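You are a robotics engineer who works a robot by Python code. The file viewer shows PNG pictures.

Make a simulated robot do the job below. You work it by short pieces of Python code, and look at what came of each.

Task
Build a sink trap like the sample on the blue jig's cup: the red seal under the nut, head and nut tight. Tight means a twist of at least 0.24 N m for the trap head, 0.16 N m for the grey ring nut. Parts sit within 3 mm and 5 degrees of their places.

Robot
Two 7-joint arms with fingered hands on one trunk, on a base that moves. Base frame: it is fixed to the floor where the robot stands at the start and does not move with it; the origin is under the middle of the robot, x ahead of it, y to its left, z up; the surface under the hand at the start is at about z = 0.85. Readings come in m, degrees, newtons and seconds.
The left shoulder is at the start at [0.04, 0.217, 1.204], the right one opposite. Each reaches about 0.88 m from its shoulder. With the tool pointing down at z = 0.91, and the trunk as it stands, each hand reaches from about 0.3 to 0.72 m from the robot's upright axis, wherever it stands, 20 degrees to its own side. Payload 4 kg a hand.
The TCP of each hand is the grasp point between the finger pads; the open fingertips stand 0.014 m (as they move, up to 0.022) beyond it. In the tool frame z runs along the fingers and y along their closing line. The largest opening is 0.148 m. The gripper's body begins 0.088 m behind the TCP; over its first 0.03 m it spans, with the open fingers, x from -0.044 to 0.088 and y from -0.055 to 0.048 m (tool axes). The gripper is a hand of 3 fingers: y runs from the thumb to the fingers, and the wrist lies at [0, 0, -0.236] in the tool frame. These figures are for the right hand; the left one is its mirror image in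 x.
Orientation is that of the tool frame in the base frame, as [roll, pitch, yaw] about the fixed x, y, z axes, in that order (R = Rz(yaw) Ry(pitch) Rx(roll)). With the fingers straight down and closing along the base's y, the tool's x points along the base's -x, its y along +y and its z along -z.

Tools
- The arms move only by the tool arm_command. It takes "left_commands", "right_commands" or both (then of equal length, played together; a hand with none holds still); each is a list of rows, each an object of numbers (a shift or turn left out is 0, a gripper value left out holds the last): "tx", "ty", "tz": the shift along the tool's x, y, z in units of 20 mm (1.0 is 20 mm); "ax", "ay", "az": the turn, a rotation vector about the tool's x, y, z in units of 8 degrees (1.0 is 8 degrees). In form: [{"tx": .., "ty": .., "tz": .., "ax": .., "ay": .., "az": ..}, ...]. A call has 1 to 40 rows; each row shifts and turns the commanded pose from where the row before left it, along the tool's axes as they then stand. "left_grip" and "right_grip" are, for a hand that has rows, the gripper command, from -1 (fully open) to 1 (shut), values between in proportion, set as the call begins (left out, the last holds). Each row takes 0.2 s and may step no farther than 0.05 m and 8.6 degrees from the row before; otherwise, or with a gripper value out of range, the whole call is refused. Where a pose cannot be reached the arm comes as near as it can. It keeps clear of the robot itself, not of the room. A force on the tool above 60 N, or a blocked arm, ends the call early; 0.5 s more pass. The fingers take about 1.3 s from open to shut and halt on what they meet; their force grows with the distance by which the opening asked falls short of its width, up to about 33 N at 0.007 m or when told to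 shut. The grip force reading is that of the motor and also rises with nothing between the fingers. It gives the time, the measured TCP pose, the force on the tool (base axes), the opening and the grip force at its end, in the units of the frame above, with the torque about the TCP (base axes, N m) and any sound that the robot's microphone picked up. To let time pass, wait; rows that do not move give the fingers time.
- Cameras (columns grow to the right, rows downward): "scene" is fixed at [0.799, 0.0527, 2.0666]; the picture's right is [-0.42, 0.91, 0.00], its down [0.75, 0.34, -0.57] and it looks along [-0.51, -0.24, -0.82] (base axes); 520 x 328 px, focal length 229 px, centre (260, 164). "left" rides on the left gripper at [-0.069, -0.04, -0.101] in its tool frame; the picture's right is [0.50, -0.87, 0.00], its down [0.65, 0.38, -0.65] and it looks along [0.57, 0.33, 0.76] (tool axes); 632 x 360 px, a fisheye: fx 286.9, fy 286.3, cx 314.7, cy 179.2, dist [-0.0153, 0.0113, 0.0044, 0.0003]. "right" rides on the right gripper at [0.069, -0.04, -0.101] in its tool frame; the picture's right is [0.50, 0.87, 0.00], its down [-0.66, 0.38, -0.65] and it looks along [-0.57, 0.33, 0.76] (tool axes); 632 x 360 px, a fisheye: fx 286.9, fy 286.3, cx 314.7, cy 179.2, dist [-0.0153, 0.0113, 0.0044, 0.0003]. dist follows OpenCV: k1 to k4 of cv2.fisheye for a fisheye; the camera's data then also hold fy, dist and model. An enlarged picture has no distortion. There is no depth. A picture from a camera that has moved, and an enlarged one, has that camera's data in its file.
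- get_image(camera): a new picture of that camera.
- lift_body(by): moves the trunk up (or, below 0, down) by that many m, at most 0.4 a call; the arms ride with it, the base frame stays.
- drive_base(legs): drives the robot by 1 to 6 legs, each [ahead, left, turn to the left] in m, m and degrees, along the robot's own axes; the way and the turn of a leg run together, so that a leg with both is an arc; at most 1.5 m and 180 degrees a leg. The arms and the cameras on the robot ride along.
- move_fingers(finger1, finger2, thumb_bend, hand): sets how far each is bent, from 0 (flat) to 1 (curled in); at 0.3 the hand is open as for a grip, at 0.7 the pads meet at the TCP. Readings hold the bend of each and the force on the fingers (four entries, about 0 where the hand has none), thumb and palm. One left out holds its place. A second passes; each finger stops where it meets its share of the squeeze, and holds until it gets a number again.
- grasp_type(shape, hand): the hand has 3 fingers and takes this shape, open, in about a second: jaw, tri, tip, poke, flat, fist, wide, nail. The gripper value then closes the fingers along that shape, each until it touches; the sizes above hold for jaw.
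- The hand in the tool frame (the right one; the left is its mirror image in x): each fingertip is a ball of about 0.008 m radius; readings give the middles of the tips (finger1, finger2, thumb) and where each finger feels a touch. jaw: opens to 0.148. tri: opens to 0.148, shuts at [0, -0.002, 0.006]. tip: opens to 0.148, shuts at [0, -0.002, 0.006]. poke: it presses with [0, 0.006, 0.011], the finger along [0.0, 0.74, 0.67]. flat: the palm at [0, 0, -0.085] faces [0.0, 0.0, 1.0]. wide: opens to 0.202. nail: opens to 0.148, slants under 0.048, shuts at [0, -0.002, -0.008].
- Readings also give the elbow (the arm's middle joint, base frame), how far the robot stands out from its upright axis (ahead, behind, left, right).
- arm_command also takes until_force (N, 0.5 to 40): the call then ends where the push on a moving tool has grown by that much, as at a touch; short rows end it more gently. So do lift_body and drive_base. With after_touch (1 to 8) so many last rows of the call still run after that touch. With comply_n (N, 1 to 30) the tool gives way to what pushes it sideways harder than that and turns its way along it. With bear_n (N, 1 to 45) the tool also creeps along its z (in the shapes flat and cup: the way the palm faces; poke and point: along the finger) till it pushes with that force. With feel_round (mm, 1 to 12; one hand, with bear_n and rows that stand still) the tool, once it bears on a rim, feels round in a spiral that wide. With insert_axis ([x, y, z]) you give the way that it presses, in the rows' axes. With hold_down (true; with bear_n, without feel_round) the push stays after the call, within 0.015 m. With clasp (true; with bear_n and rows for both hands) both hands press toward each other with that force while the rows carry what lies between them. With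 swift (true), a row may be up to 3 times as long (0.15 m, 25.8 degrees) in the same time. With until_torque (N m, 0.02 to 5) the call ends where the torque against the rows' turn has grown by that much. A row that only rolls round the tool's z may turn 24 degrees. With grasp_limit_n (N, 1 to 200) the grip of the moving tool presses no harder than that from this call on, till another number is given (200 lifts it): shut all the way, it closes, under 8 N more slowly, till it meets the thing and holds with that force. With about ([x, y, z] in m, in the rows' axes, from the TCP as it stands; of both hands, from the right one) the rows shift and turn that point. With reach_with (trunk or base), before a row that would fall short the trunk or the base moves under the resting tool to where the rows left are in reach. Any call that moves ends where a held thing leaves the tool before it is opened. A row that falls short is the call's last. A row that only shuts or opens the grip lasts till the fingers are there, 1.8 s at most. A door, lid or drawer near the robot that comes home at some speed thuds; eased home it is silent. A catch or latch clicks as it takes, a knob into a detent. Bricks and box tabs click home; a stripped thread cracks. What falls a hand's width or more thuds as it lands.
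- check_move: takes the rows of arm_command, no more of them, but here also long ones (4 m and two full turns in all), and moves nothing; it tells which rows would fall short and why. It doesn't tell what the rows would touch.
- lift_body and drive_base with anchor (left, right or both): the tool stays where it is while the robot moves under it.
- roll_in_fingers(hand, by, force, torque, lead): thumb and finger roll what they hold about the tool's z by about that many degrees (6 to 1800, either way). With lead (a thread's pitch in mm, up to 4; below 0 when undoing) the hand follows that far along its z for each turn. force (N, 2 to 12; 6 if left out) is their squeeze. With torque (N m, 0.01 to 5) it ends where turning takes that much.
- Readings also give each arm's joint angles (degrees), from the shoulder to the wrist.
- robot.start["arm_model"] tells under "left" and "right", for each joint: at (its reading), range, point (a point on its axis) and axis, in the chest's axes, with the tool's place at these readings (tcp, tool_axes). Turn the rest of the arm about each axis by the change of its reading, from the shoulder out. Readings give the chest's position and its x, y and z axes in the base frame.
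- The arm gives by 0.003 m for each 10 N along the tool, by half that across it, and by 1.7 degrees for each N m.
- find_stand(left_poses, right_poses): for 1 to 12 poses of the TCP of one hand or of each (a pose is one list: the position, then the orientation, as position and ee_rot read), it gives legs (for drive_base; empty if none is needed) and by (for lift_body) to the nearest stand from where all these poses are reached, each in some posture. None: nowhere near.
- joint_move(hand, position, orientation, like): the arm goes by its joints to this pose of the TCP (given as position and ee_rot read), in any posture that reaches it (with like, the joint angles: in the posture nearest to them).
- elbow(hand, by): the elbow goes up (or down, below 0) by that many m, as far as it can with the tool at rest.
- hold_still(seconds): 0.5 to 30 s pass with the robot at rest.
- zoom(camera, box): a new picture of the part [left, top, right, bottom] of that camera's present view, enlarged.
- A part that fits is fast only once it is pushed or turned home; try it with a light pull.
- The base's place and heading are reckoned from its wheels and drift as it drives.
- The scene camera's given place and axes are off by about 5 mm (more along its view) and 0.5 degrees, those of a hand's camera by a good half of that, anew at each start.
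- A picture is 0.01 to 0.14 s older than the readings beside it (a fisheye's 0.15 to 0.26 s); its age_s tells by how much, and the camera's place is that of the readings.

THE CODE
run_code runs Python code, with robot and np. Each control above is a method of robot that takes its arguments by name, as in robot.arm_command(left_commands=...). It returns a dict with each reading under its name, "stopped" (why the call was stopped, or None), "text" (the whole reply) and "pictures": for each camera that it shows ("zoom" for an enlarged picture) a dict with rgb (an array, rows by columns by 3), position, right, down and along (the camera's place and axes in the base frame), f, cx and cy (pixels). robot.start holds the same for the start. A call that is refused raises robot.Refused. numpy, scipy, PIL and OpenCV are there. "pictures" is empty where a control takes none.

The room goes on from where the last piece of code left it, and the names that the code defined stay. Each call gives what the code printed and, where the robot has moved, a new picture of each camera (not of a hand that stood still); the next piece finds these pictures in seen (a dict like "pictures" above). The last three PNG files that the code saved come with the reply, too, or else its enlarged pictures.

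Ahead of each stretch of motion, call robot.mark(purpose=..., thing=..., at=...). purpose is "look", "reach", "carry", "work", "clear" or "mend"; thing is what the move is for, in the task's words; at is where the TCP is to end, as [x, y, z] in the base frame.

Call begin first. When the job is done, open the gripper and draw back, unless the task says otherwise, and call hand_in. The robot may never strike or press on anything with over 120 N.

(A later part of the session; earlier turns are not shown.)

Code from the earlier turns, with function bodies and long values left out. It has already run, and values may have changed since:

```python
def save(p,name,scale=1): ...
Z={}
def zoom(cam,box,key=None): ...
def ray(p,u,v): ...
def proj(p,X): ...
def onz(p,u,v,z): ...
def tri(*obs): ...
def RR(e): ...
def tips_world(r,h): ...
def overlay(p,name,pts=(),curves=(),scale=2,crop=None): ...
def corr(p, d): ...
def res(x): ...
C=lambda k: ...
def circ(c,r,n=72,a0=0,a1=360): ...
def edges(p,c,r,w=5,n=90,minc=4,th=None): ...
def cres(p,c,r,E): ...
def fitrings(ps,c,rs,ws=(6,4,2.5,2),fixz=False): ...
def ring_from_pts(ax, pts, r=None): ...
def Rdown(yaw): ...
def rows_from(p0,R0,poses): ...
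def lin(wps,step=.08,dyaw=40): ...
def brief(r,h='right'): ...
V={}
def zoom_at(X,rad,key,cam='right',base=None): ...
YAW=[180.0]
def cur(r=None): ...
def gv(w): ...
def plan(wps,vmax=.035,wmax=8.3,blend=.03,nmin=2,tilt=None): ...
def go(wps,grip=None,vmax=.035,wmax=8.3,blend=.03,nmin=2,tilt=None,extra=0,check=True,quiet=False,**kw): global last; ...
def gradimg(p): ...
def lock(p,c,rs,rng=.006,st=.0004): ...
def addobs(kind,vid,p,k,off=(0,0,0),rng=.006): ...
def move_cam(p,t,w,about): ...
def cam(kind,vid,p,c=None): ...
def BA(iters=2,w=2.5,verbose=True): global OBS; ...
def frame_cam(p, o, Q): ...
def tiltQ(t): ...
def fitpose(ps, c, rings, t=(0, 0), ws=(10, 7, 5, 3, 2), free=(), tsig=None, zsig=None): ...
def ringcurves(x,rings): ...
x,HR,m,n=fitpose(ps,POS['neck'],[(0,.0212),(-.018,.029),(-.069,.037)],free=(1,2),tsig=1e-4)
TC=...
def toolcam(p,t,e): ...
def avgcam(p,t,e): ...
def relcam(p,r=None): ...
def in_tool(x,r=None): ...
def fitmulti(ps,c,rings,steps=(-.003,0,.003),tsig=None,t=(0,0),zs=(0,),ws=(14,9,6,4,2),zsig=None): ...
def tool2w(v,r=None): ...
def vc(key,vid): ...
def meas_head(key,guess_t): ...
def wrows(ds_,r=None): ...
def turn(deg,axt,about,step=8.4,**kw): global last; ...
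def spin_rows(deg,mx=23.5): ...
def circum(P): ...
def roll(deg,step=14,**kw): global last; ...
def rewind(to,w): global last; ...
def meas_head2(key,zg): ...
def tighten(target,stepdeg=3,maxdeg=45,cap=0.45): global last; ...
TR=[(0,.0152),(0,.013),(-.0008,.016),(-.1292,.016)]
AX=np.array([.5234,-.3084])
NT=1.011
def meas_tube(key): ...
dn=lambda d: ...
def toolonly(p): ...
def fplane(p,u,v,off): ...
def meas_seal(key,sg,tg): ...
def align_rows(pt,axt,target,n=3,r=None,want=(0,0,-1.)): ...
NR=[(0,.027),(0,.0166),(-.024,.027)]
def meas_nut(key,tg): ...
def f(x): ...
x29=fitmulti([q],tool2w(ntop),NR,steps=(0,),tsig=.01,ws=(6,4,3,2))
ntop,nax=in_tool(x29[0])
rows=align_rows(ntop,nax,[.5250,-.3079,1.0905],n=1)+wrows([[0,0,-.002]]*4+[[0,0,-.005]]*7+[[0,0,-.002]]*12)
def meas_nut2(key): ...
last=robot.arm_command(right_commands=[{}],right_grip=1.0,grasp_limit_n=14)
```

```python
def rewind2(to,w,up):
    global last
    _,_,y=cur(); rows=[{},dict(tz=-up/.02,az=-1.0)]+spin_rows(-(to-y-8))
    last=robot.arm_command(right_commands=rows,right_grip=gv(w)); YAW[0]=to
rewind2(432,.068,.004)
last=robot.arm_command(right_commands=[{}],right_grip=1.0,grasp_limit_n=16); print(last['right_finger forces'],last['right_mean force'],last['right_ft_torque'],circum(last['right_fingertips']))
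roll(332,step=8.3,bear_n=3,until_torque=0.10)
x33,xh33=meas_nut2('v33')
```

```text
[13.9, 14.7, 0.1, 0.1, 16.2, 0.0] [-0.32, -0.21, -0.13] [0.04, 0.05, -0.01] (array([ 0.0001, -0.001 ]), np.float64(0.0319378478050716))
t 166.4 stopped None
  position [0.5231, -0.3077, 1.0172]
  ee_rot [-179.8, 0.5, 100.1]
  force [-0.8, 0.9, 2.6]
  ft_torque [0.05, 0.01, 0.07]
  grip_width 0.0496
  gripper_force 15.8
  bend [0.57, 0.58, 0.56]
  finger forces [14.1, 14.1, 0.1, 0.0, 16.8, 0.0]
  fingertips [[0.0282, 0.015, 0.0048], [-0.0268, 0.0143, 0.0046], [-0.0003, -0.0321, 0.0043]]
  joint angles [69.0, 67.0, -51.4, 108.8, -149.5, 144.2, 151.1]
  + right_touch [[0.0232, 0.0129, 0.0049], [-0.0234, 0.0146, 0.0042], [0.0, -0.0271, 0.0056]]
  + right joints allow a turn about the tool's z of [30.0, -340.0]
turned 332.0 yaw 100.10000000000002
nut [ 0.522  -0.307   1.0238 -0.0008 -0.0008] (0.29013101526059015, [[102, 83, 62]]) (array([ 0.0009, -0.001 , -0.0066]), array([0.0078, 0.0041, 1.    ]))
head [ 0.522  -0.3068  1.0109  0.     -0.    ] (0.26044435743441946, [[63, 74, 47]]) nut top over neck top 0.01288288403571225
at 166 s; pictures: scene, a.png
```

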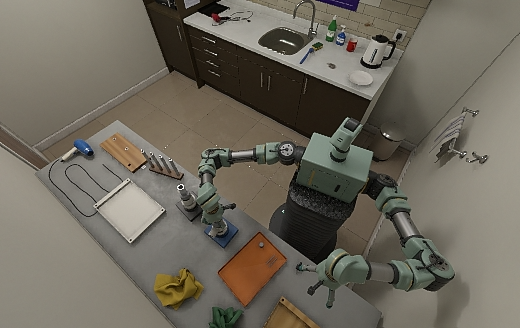

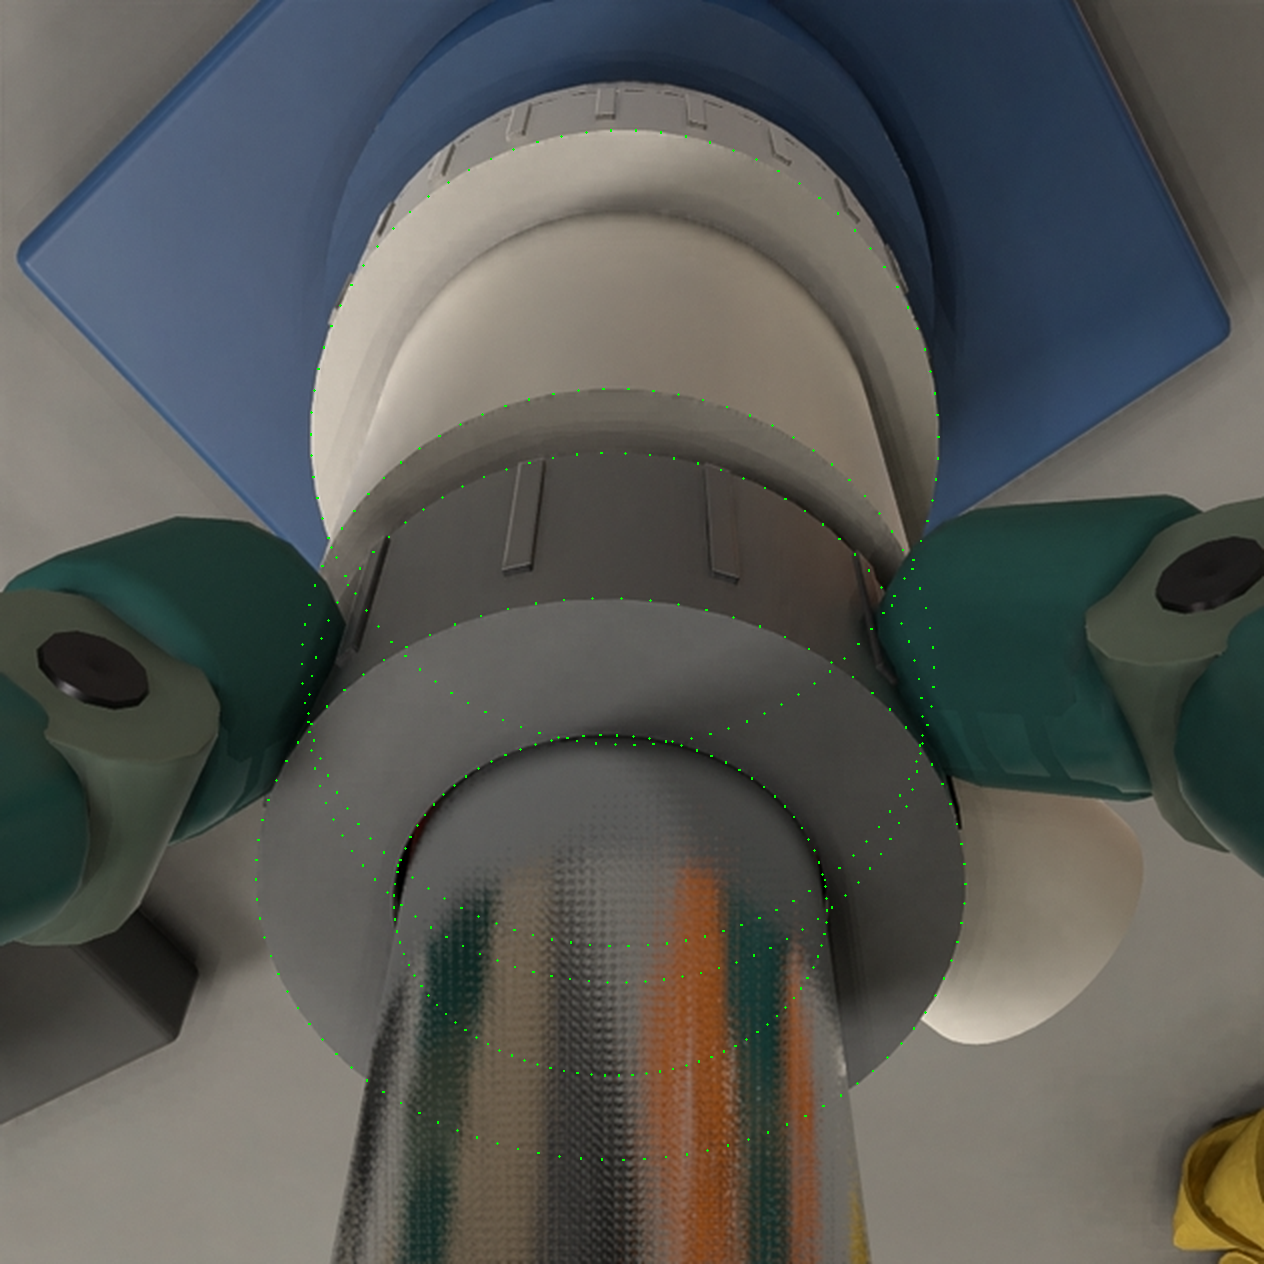

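```python
rewind2(300,.068,.002)
last=robot.arm_command(right_commands=[{}],right_grip=1.0,grasp_limit_n=16); print(last['right_finger forces'],last['right_mean force'],last['right_ft_torque'],circum(last['right_fingertips']))
roll(200,step=5,bear_n=3,until_torque=0.10)
x34,xh34=meas_nut2('v34')
```

```text
[12.0, 13.2, 0.1, 0.0, 13.4, 0.0] [0.01, 0.09, -0.12] [0.03, 0.0, 0.02] (array([-0.0005,  0.0007]), np.float64(0.03179186641385667))
t 175.4 stopped stopped in row 17 (right hand): the torque grew by the amount asked; the commanded pose is now the measured one
  position [0.5242, -0.3101, 1.0158]
  ee_rot [-179.8, -0.5, -133.3]
  force [0.8, -1.4, 0.3]
  ft_torque [-0.04, -0.02, -0.05]
  grip_width 0.0485
  gripper_force 15.9
  bend [0.58, 0.57, 0.57]
  finger forces [12.7, 15.7, 0.0, 0.0, 15.2, 0.0]
  fingertips [[0.0269, 0.0159, 0.0044], [-0.0278, 0.0162, 0.0051], [0.0001, -0.0311, 0.0066]]
  joint angles [88.0, 70.5, -76.7, 108.9, -132.2, 126.7, 36.9]
  + right_touch [[0.0238, 0.0137, 0.0053], [-0.0241, 0.0142, 0.0047], [0.0, -0.0265, 0.0064]]
  + right joints allow a turn about the tool's z of [160.0, -220.0]
  + stopped in row 17 (right hand) the torque grew by the amount asked; the commanded pose is now the measured one
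turned 73.30000000000001 yaw 226.7
nut [ 0.5237 -0.3099  1.0224  0.0015  0.0018] (0.26199689857429376, [[97, 90, 54]]) (array([ 0.0002,  0.0005, -0.0066]), array([-0.0086,  0.0058,  0.9999]))
head [ 0.5237 -0.31    1.01    0.0045  0.    ] (0.3226949191116616, [[51, 59, 62]]) nut top over neck top 0.012366237671685987
at 175 s; pictures: scene, right, a.png
```

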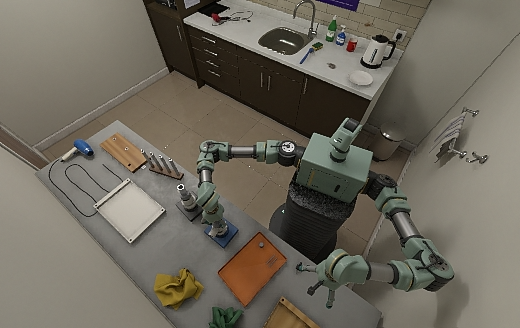

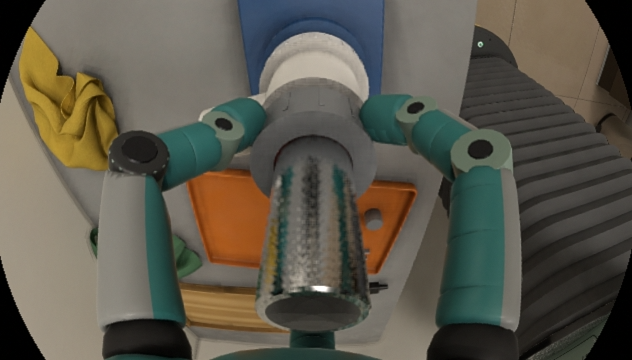

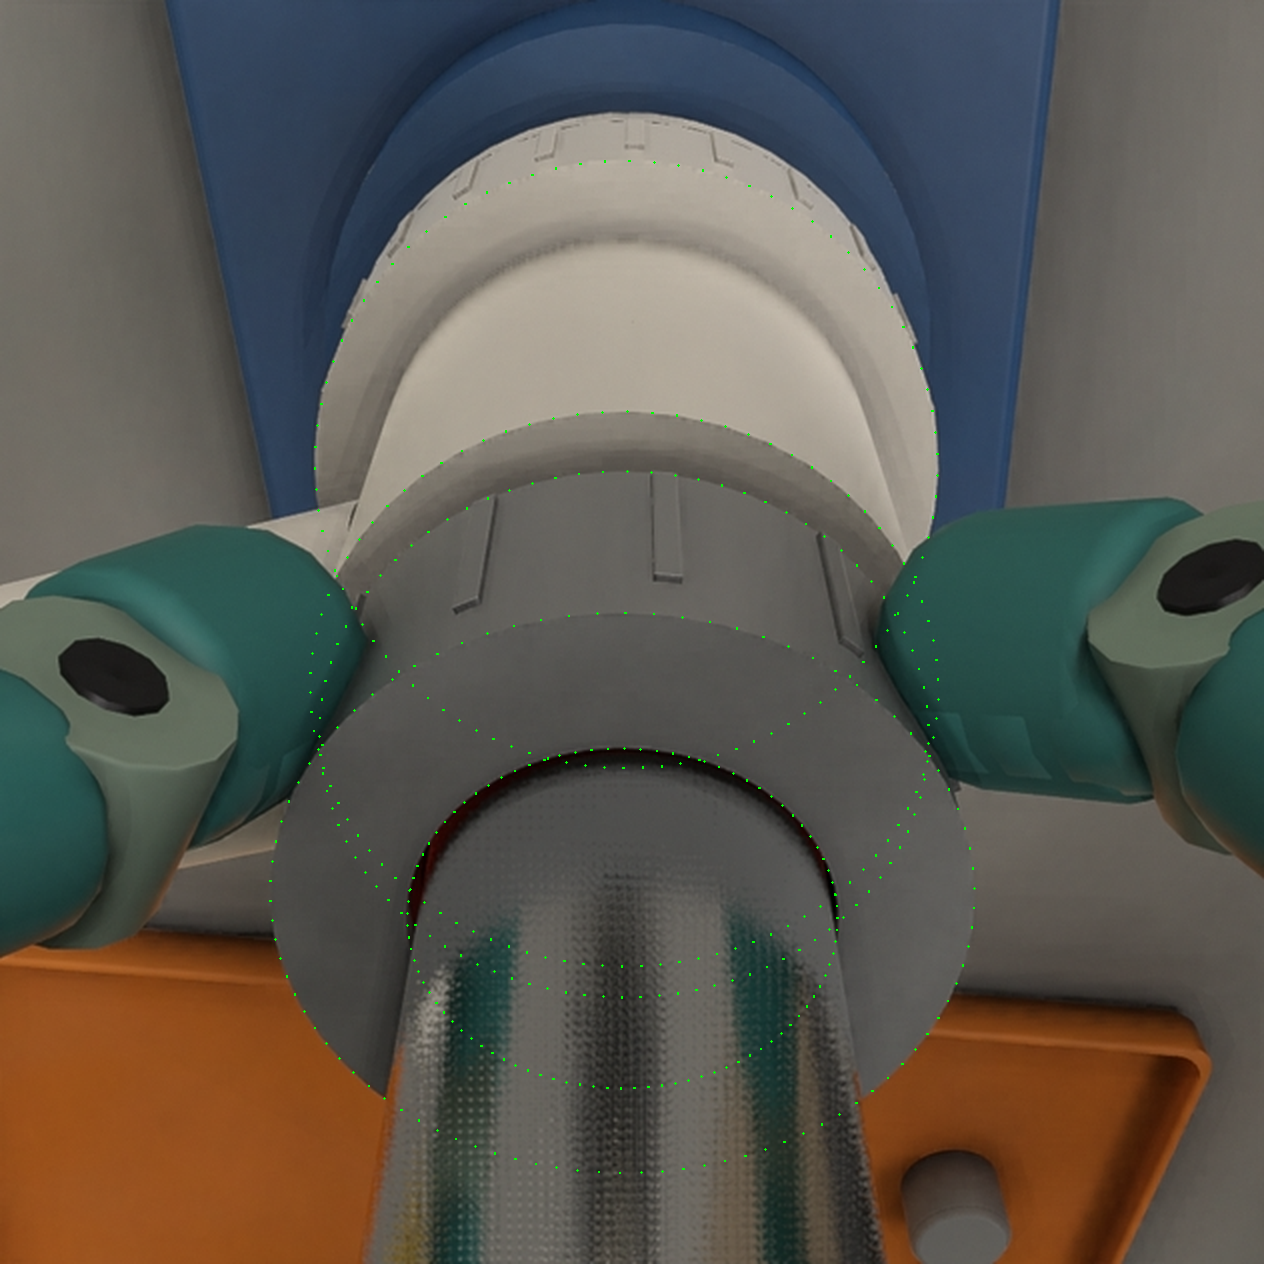

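```python
last=robot.arm_command(right_commands=[dict(az=1.5/8)]*30,until_torque=0.22); brief(last); YAW[0]=cur()[2]
```

```text
t 178.3 stopped stopped in row 9 (right hand): the torque grew by the amount asked; the commanded pose is now the measured one
  position [0.5243, -0.3104, 1.0156]
  ee_rot [-179.7, -0.6, -142.6]
  force [-0.4, -1.0, -1.5]
  ft_torque [0.03, 0.01, 0.11]
  grip_width 0.0495
  gripper_force 16.0
  bend [0.58, 0.57, 0.57]
  finger forces [14.4, 15.3, 0.0, 0.0, 15.0, 0.0]
  fingertips [[0.0269, 0.0159, 0.0044], [-0.0278, 0.0162, 0.0051], [0.0, -0.0301, 0.0045]]
  joint angles [86.9, 70.4, -75.3, 108.9, -133.0, 127.5, 45.6]
  + right_touch [[0.0233, 0.0145, 0.0047], [-0.0242, 0.0139, 0.0047], [0.0003, -0.0248, 0.005]]
  + right joints allow a turn about the tool's z of [150.0, -220.0]
  + stopped in row 9 (right hand) the torque grew by the amount asked; the commanded pose is now the measured one
at 178 s; pictures: scene, right
```

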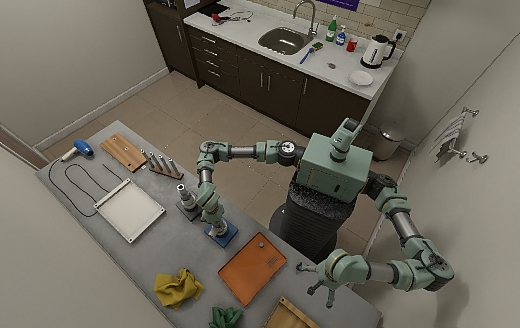

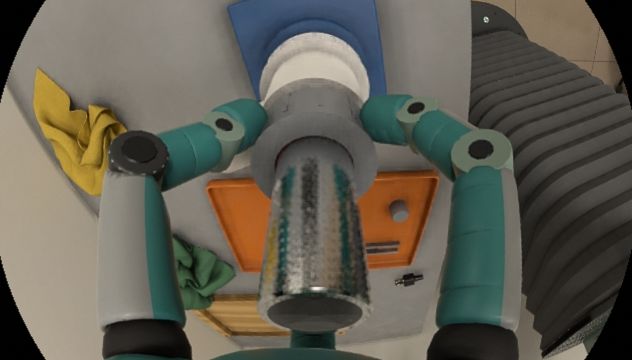

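```python
last=robot.arm_command(right_commands=[dict(az=1/8)]*3+[{}]*2); brief(last); YAW[0]=cur()[2]
```

```text
t 179.6 stopped None
  position [0.5246, -0.3105, 1.0155]
  ee_rot [-179.8, -0.6, -145.3]
  force [-0.1, -0.7, 0.2]
  ft_torque [0.04, 0.01, 0.25]
  grip_width 0.0496
  gripper_force 16.3
  bend [0.57, 0.57, 0.57]
  finger forces [16.1, 14.6, 0.1, 0.0, 14.7, 0.1]
  fingertips [[0.0277, 0.0153, 0.0058], [-0.0285, 0.017, 0.0047], [0.0, -0.0301, 0.0045]]
  joint angles [86.6, 70.3, -74.9, 108.7, -133.3, 127.8, 48.0]
  + left_mean force [0.25, 0.2, 0.47]
  + right_mean force [-1.12, -1.02, 0.82]
  + right_touch [[0.0227, 0.0143, 0.0053], [-0.023, 0.015, 0.0048], [-0.0001, -0.0255, 0.0044]]
  + right joints allow a turn about the tool's z of [140.0, -230.0]
at 180 s; pictures: scene
```

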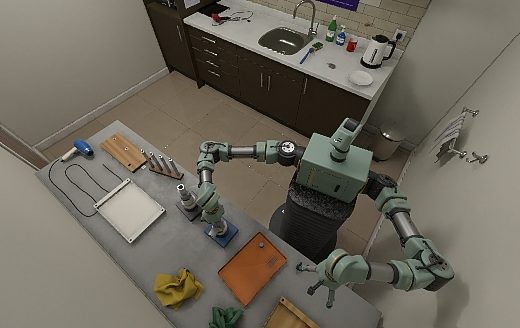

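```python
p,_,y=cur()
robot.mark(purpose='clear',thing='grey ring nut',at=[0.44,-0.31,1.17])
rows,Q=plan([[p[0],p[1],1.155,y],[.44,-.31,1.17,y-10]],blend=.025)
rows=[{}]+rows
print(robot.check_move(right_commands=rows)['text'])
last=robot.arm_command(right_commands=rows,right_grip=-1.0); YAW[0]=Q[-1,3]; brief(last)
pf=zoom('scene',[168,172,250,252],'s_final'); 
V['vf']=zoom('right',[150,20,420,260])
Z['s_final2']=zoom('scene',[194,200,244,250])
```

```text
every row is in reach
right fingertips at the last pose, as now bent (base frame): [[0.407, -0.305, 1.166], [0.457, -0.281, 1.166], [0.451, -0.335, 1.166]]
t 183.7 stopped None
  position [0.4391, -0.3083, 1.17]
  ee_rot [-179.7, 0.1, -155.7]
  force [0.4, -0.5, 0.0]
  ft_torque [0.03, 0.0, 0.0]
  grip_width 0.1471
  gripper_force 0.1
  bend [0.3, 0.3, 0.3]
  finger forces [0.0, 0.0, 0.1, 0.0, 0.0, 0.0]
  fingertips [[0.0711, 0.0404, 0.0062], [-0.0708, 0.0408, 0.007], [0.0002, -0.0817, 0.0064]]
  joint angles [131.4, 74.1, -97.4, 114.0, -129.3, 152.0, 46.5]
  + right joints allow a turn about the tool's z of [130.0, -230.0]
at 184 s; pictures: scene, right, 198_zoom.png, 199_zoom.png, 200_zoom.png
```

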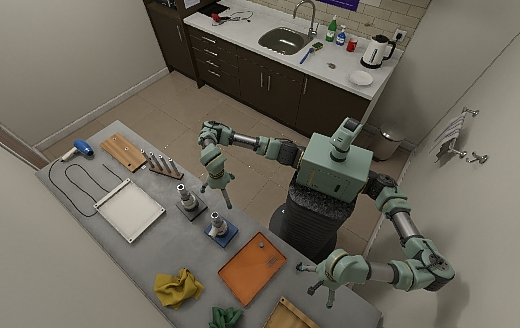

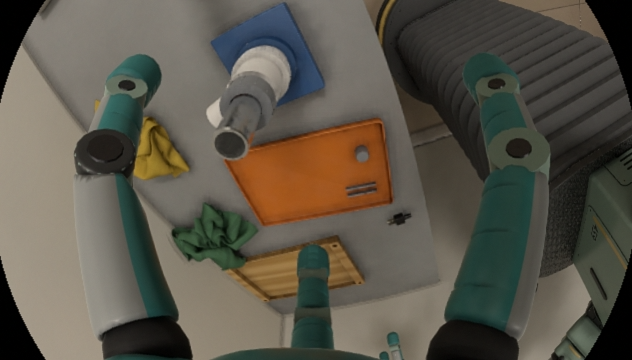

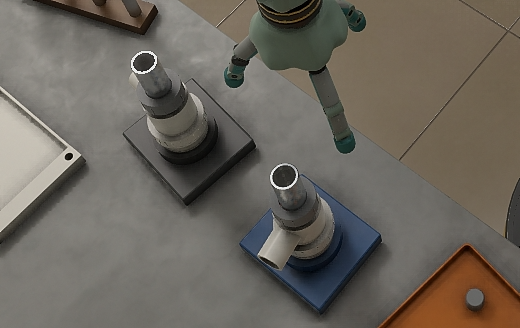

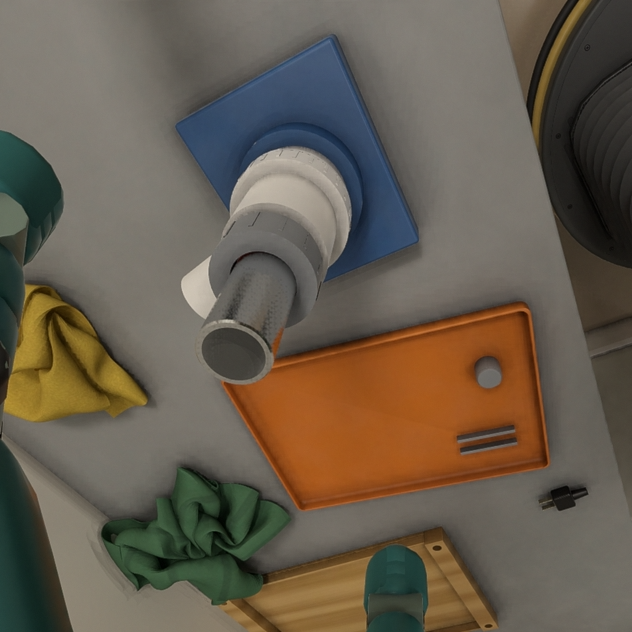

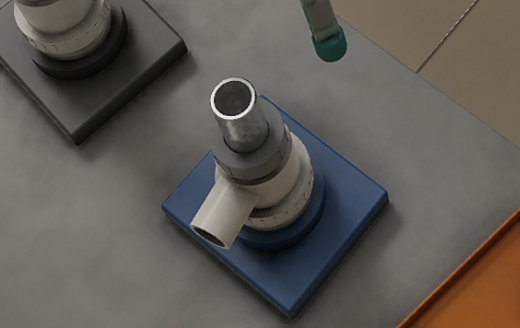

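```python
V['vf2']=zoom('right',[195,30,305,170]); q=relcam(V['vf2']); sq=cam('s','s',Z['s_final2'])
xh=fitmulti([q],[*AX,NT],[HR[2],(-.0748-.0404,.0422)],steps=(-.0015,0,.0015),zs=(-.001,.001),tsig=1e-4,ws=(8,5,3,2),zsig=.002); print('head',xh[0],xh[2:])
xn=fitmulti([q],xh[0][:3]+[0,0,.012],NR,steps=(-.001,0,.001),tsig=1e-4,ws=(6,4,3,2),zsig=.002); print('nut',xn[0][:3]-xh[0][:3],xn[2:])
xt=fitmulti([q],xh[0][:3]+[0,0,.076],TR[:3],steps=(-.002,0,.002),zs=(-.001,.001),tsig=1e-4,ws=(6,4,3,2),zsig=.002); print('tube',xt[0][:3]-xh[0][:3],xt[2:])
xs=fitmulti([sq],[.524,-.3085,1.0865],TR[:2],steps=(-.002,0,.002),tsig=1e-4,ws=(4,3,2),zsig=.0005); print('tube scene',xs[0])
overlay(q,'a.png',curves=ringcurves(xh[0],HR[1:])+ringcurves(xn[0],NR)+ringcurves(xt[0],TR[:2]),scale=2)
# sample outlet direction
ps=cam('s','s',Z['s_sample2']); pr=cam('r0','v0',avgcam(Z['r_sample2'],*TC['v0']))
def outlet(ax,az,z):
    e=np.array([np.cos(np.radians(az)),np.sin(np.radians(az)),0]); n_=np.cross([0,0,1],e); a=np.linspace(0,2*np.pi,40)
    return np.r_[ax,z]+.065*e+.014*(np.cos(a)[:,None]*n_+np.sin(a)[:,None]*np.array([0,0,1]))
overlay(pr,'b.png',curves=[outlet([.471,-.535],252,.9715)],scale=1)
overlay(sq,'c.png',curves=[outlet(AX,354,.9715)],scale=1)
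```

```text
head [ 0.5229 -0.3083  1.0092  0.     -0.    ] (0.5577077527903522, [[79, 72]])
nut [-0.0003 -0.0002  0.0124] (0.2516520117727474, [[94, 75, 41]])
tube [-0.0004  0.0003  0.0763] (0.24031001290063075, [[94, 120, 106]])
tube scene [ 0.5231 -0.3095  1.0864  0.     -0.    ]
at 184 s; pictures: a.png, b.png, c.png
```

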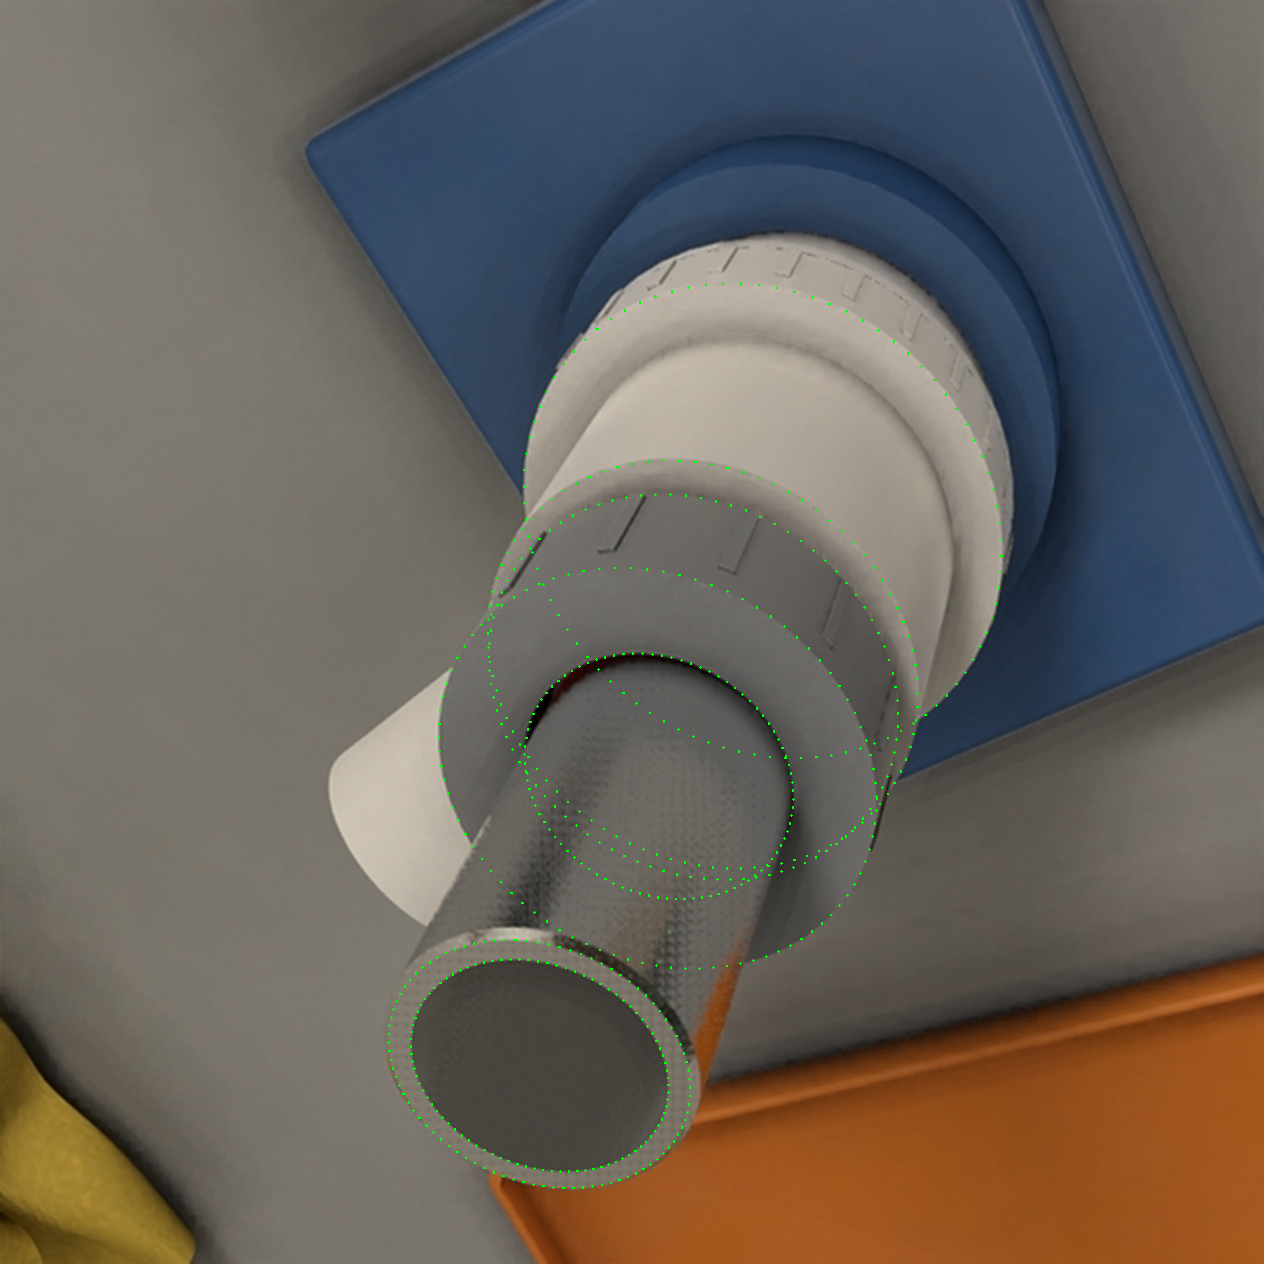

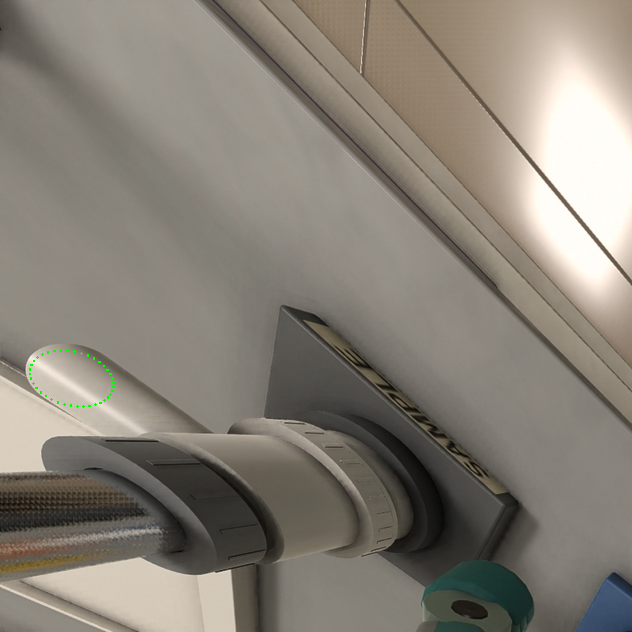

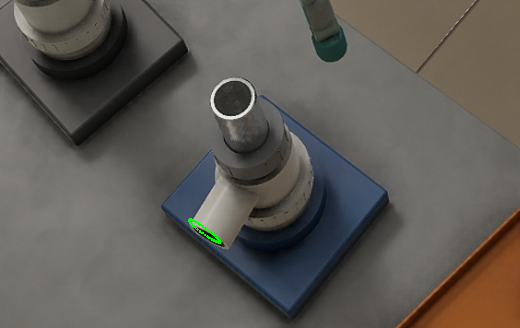

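Request:
hand_in()

```text
Handed in.
```

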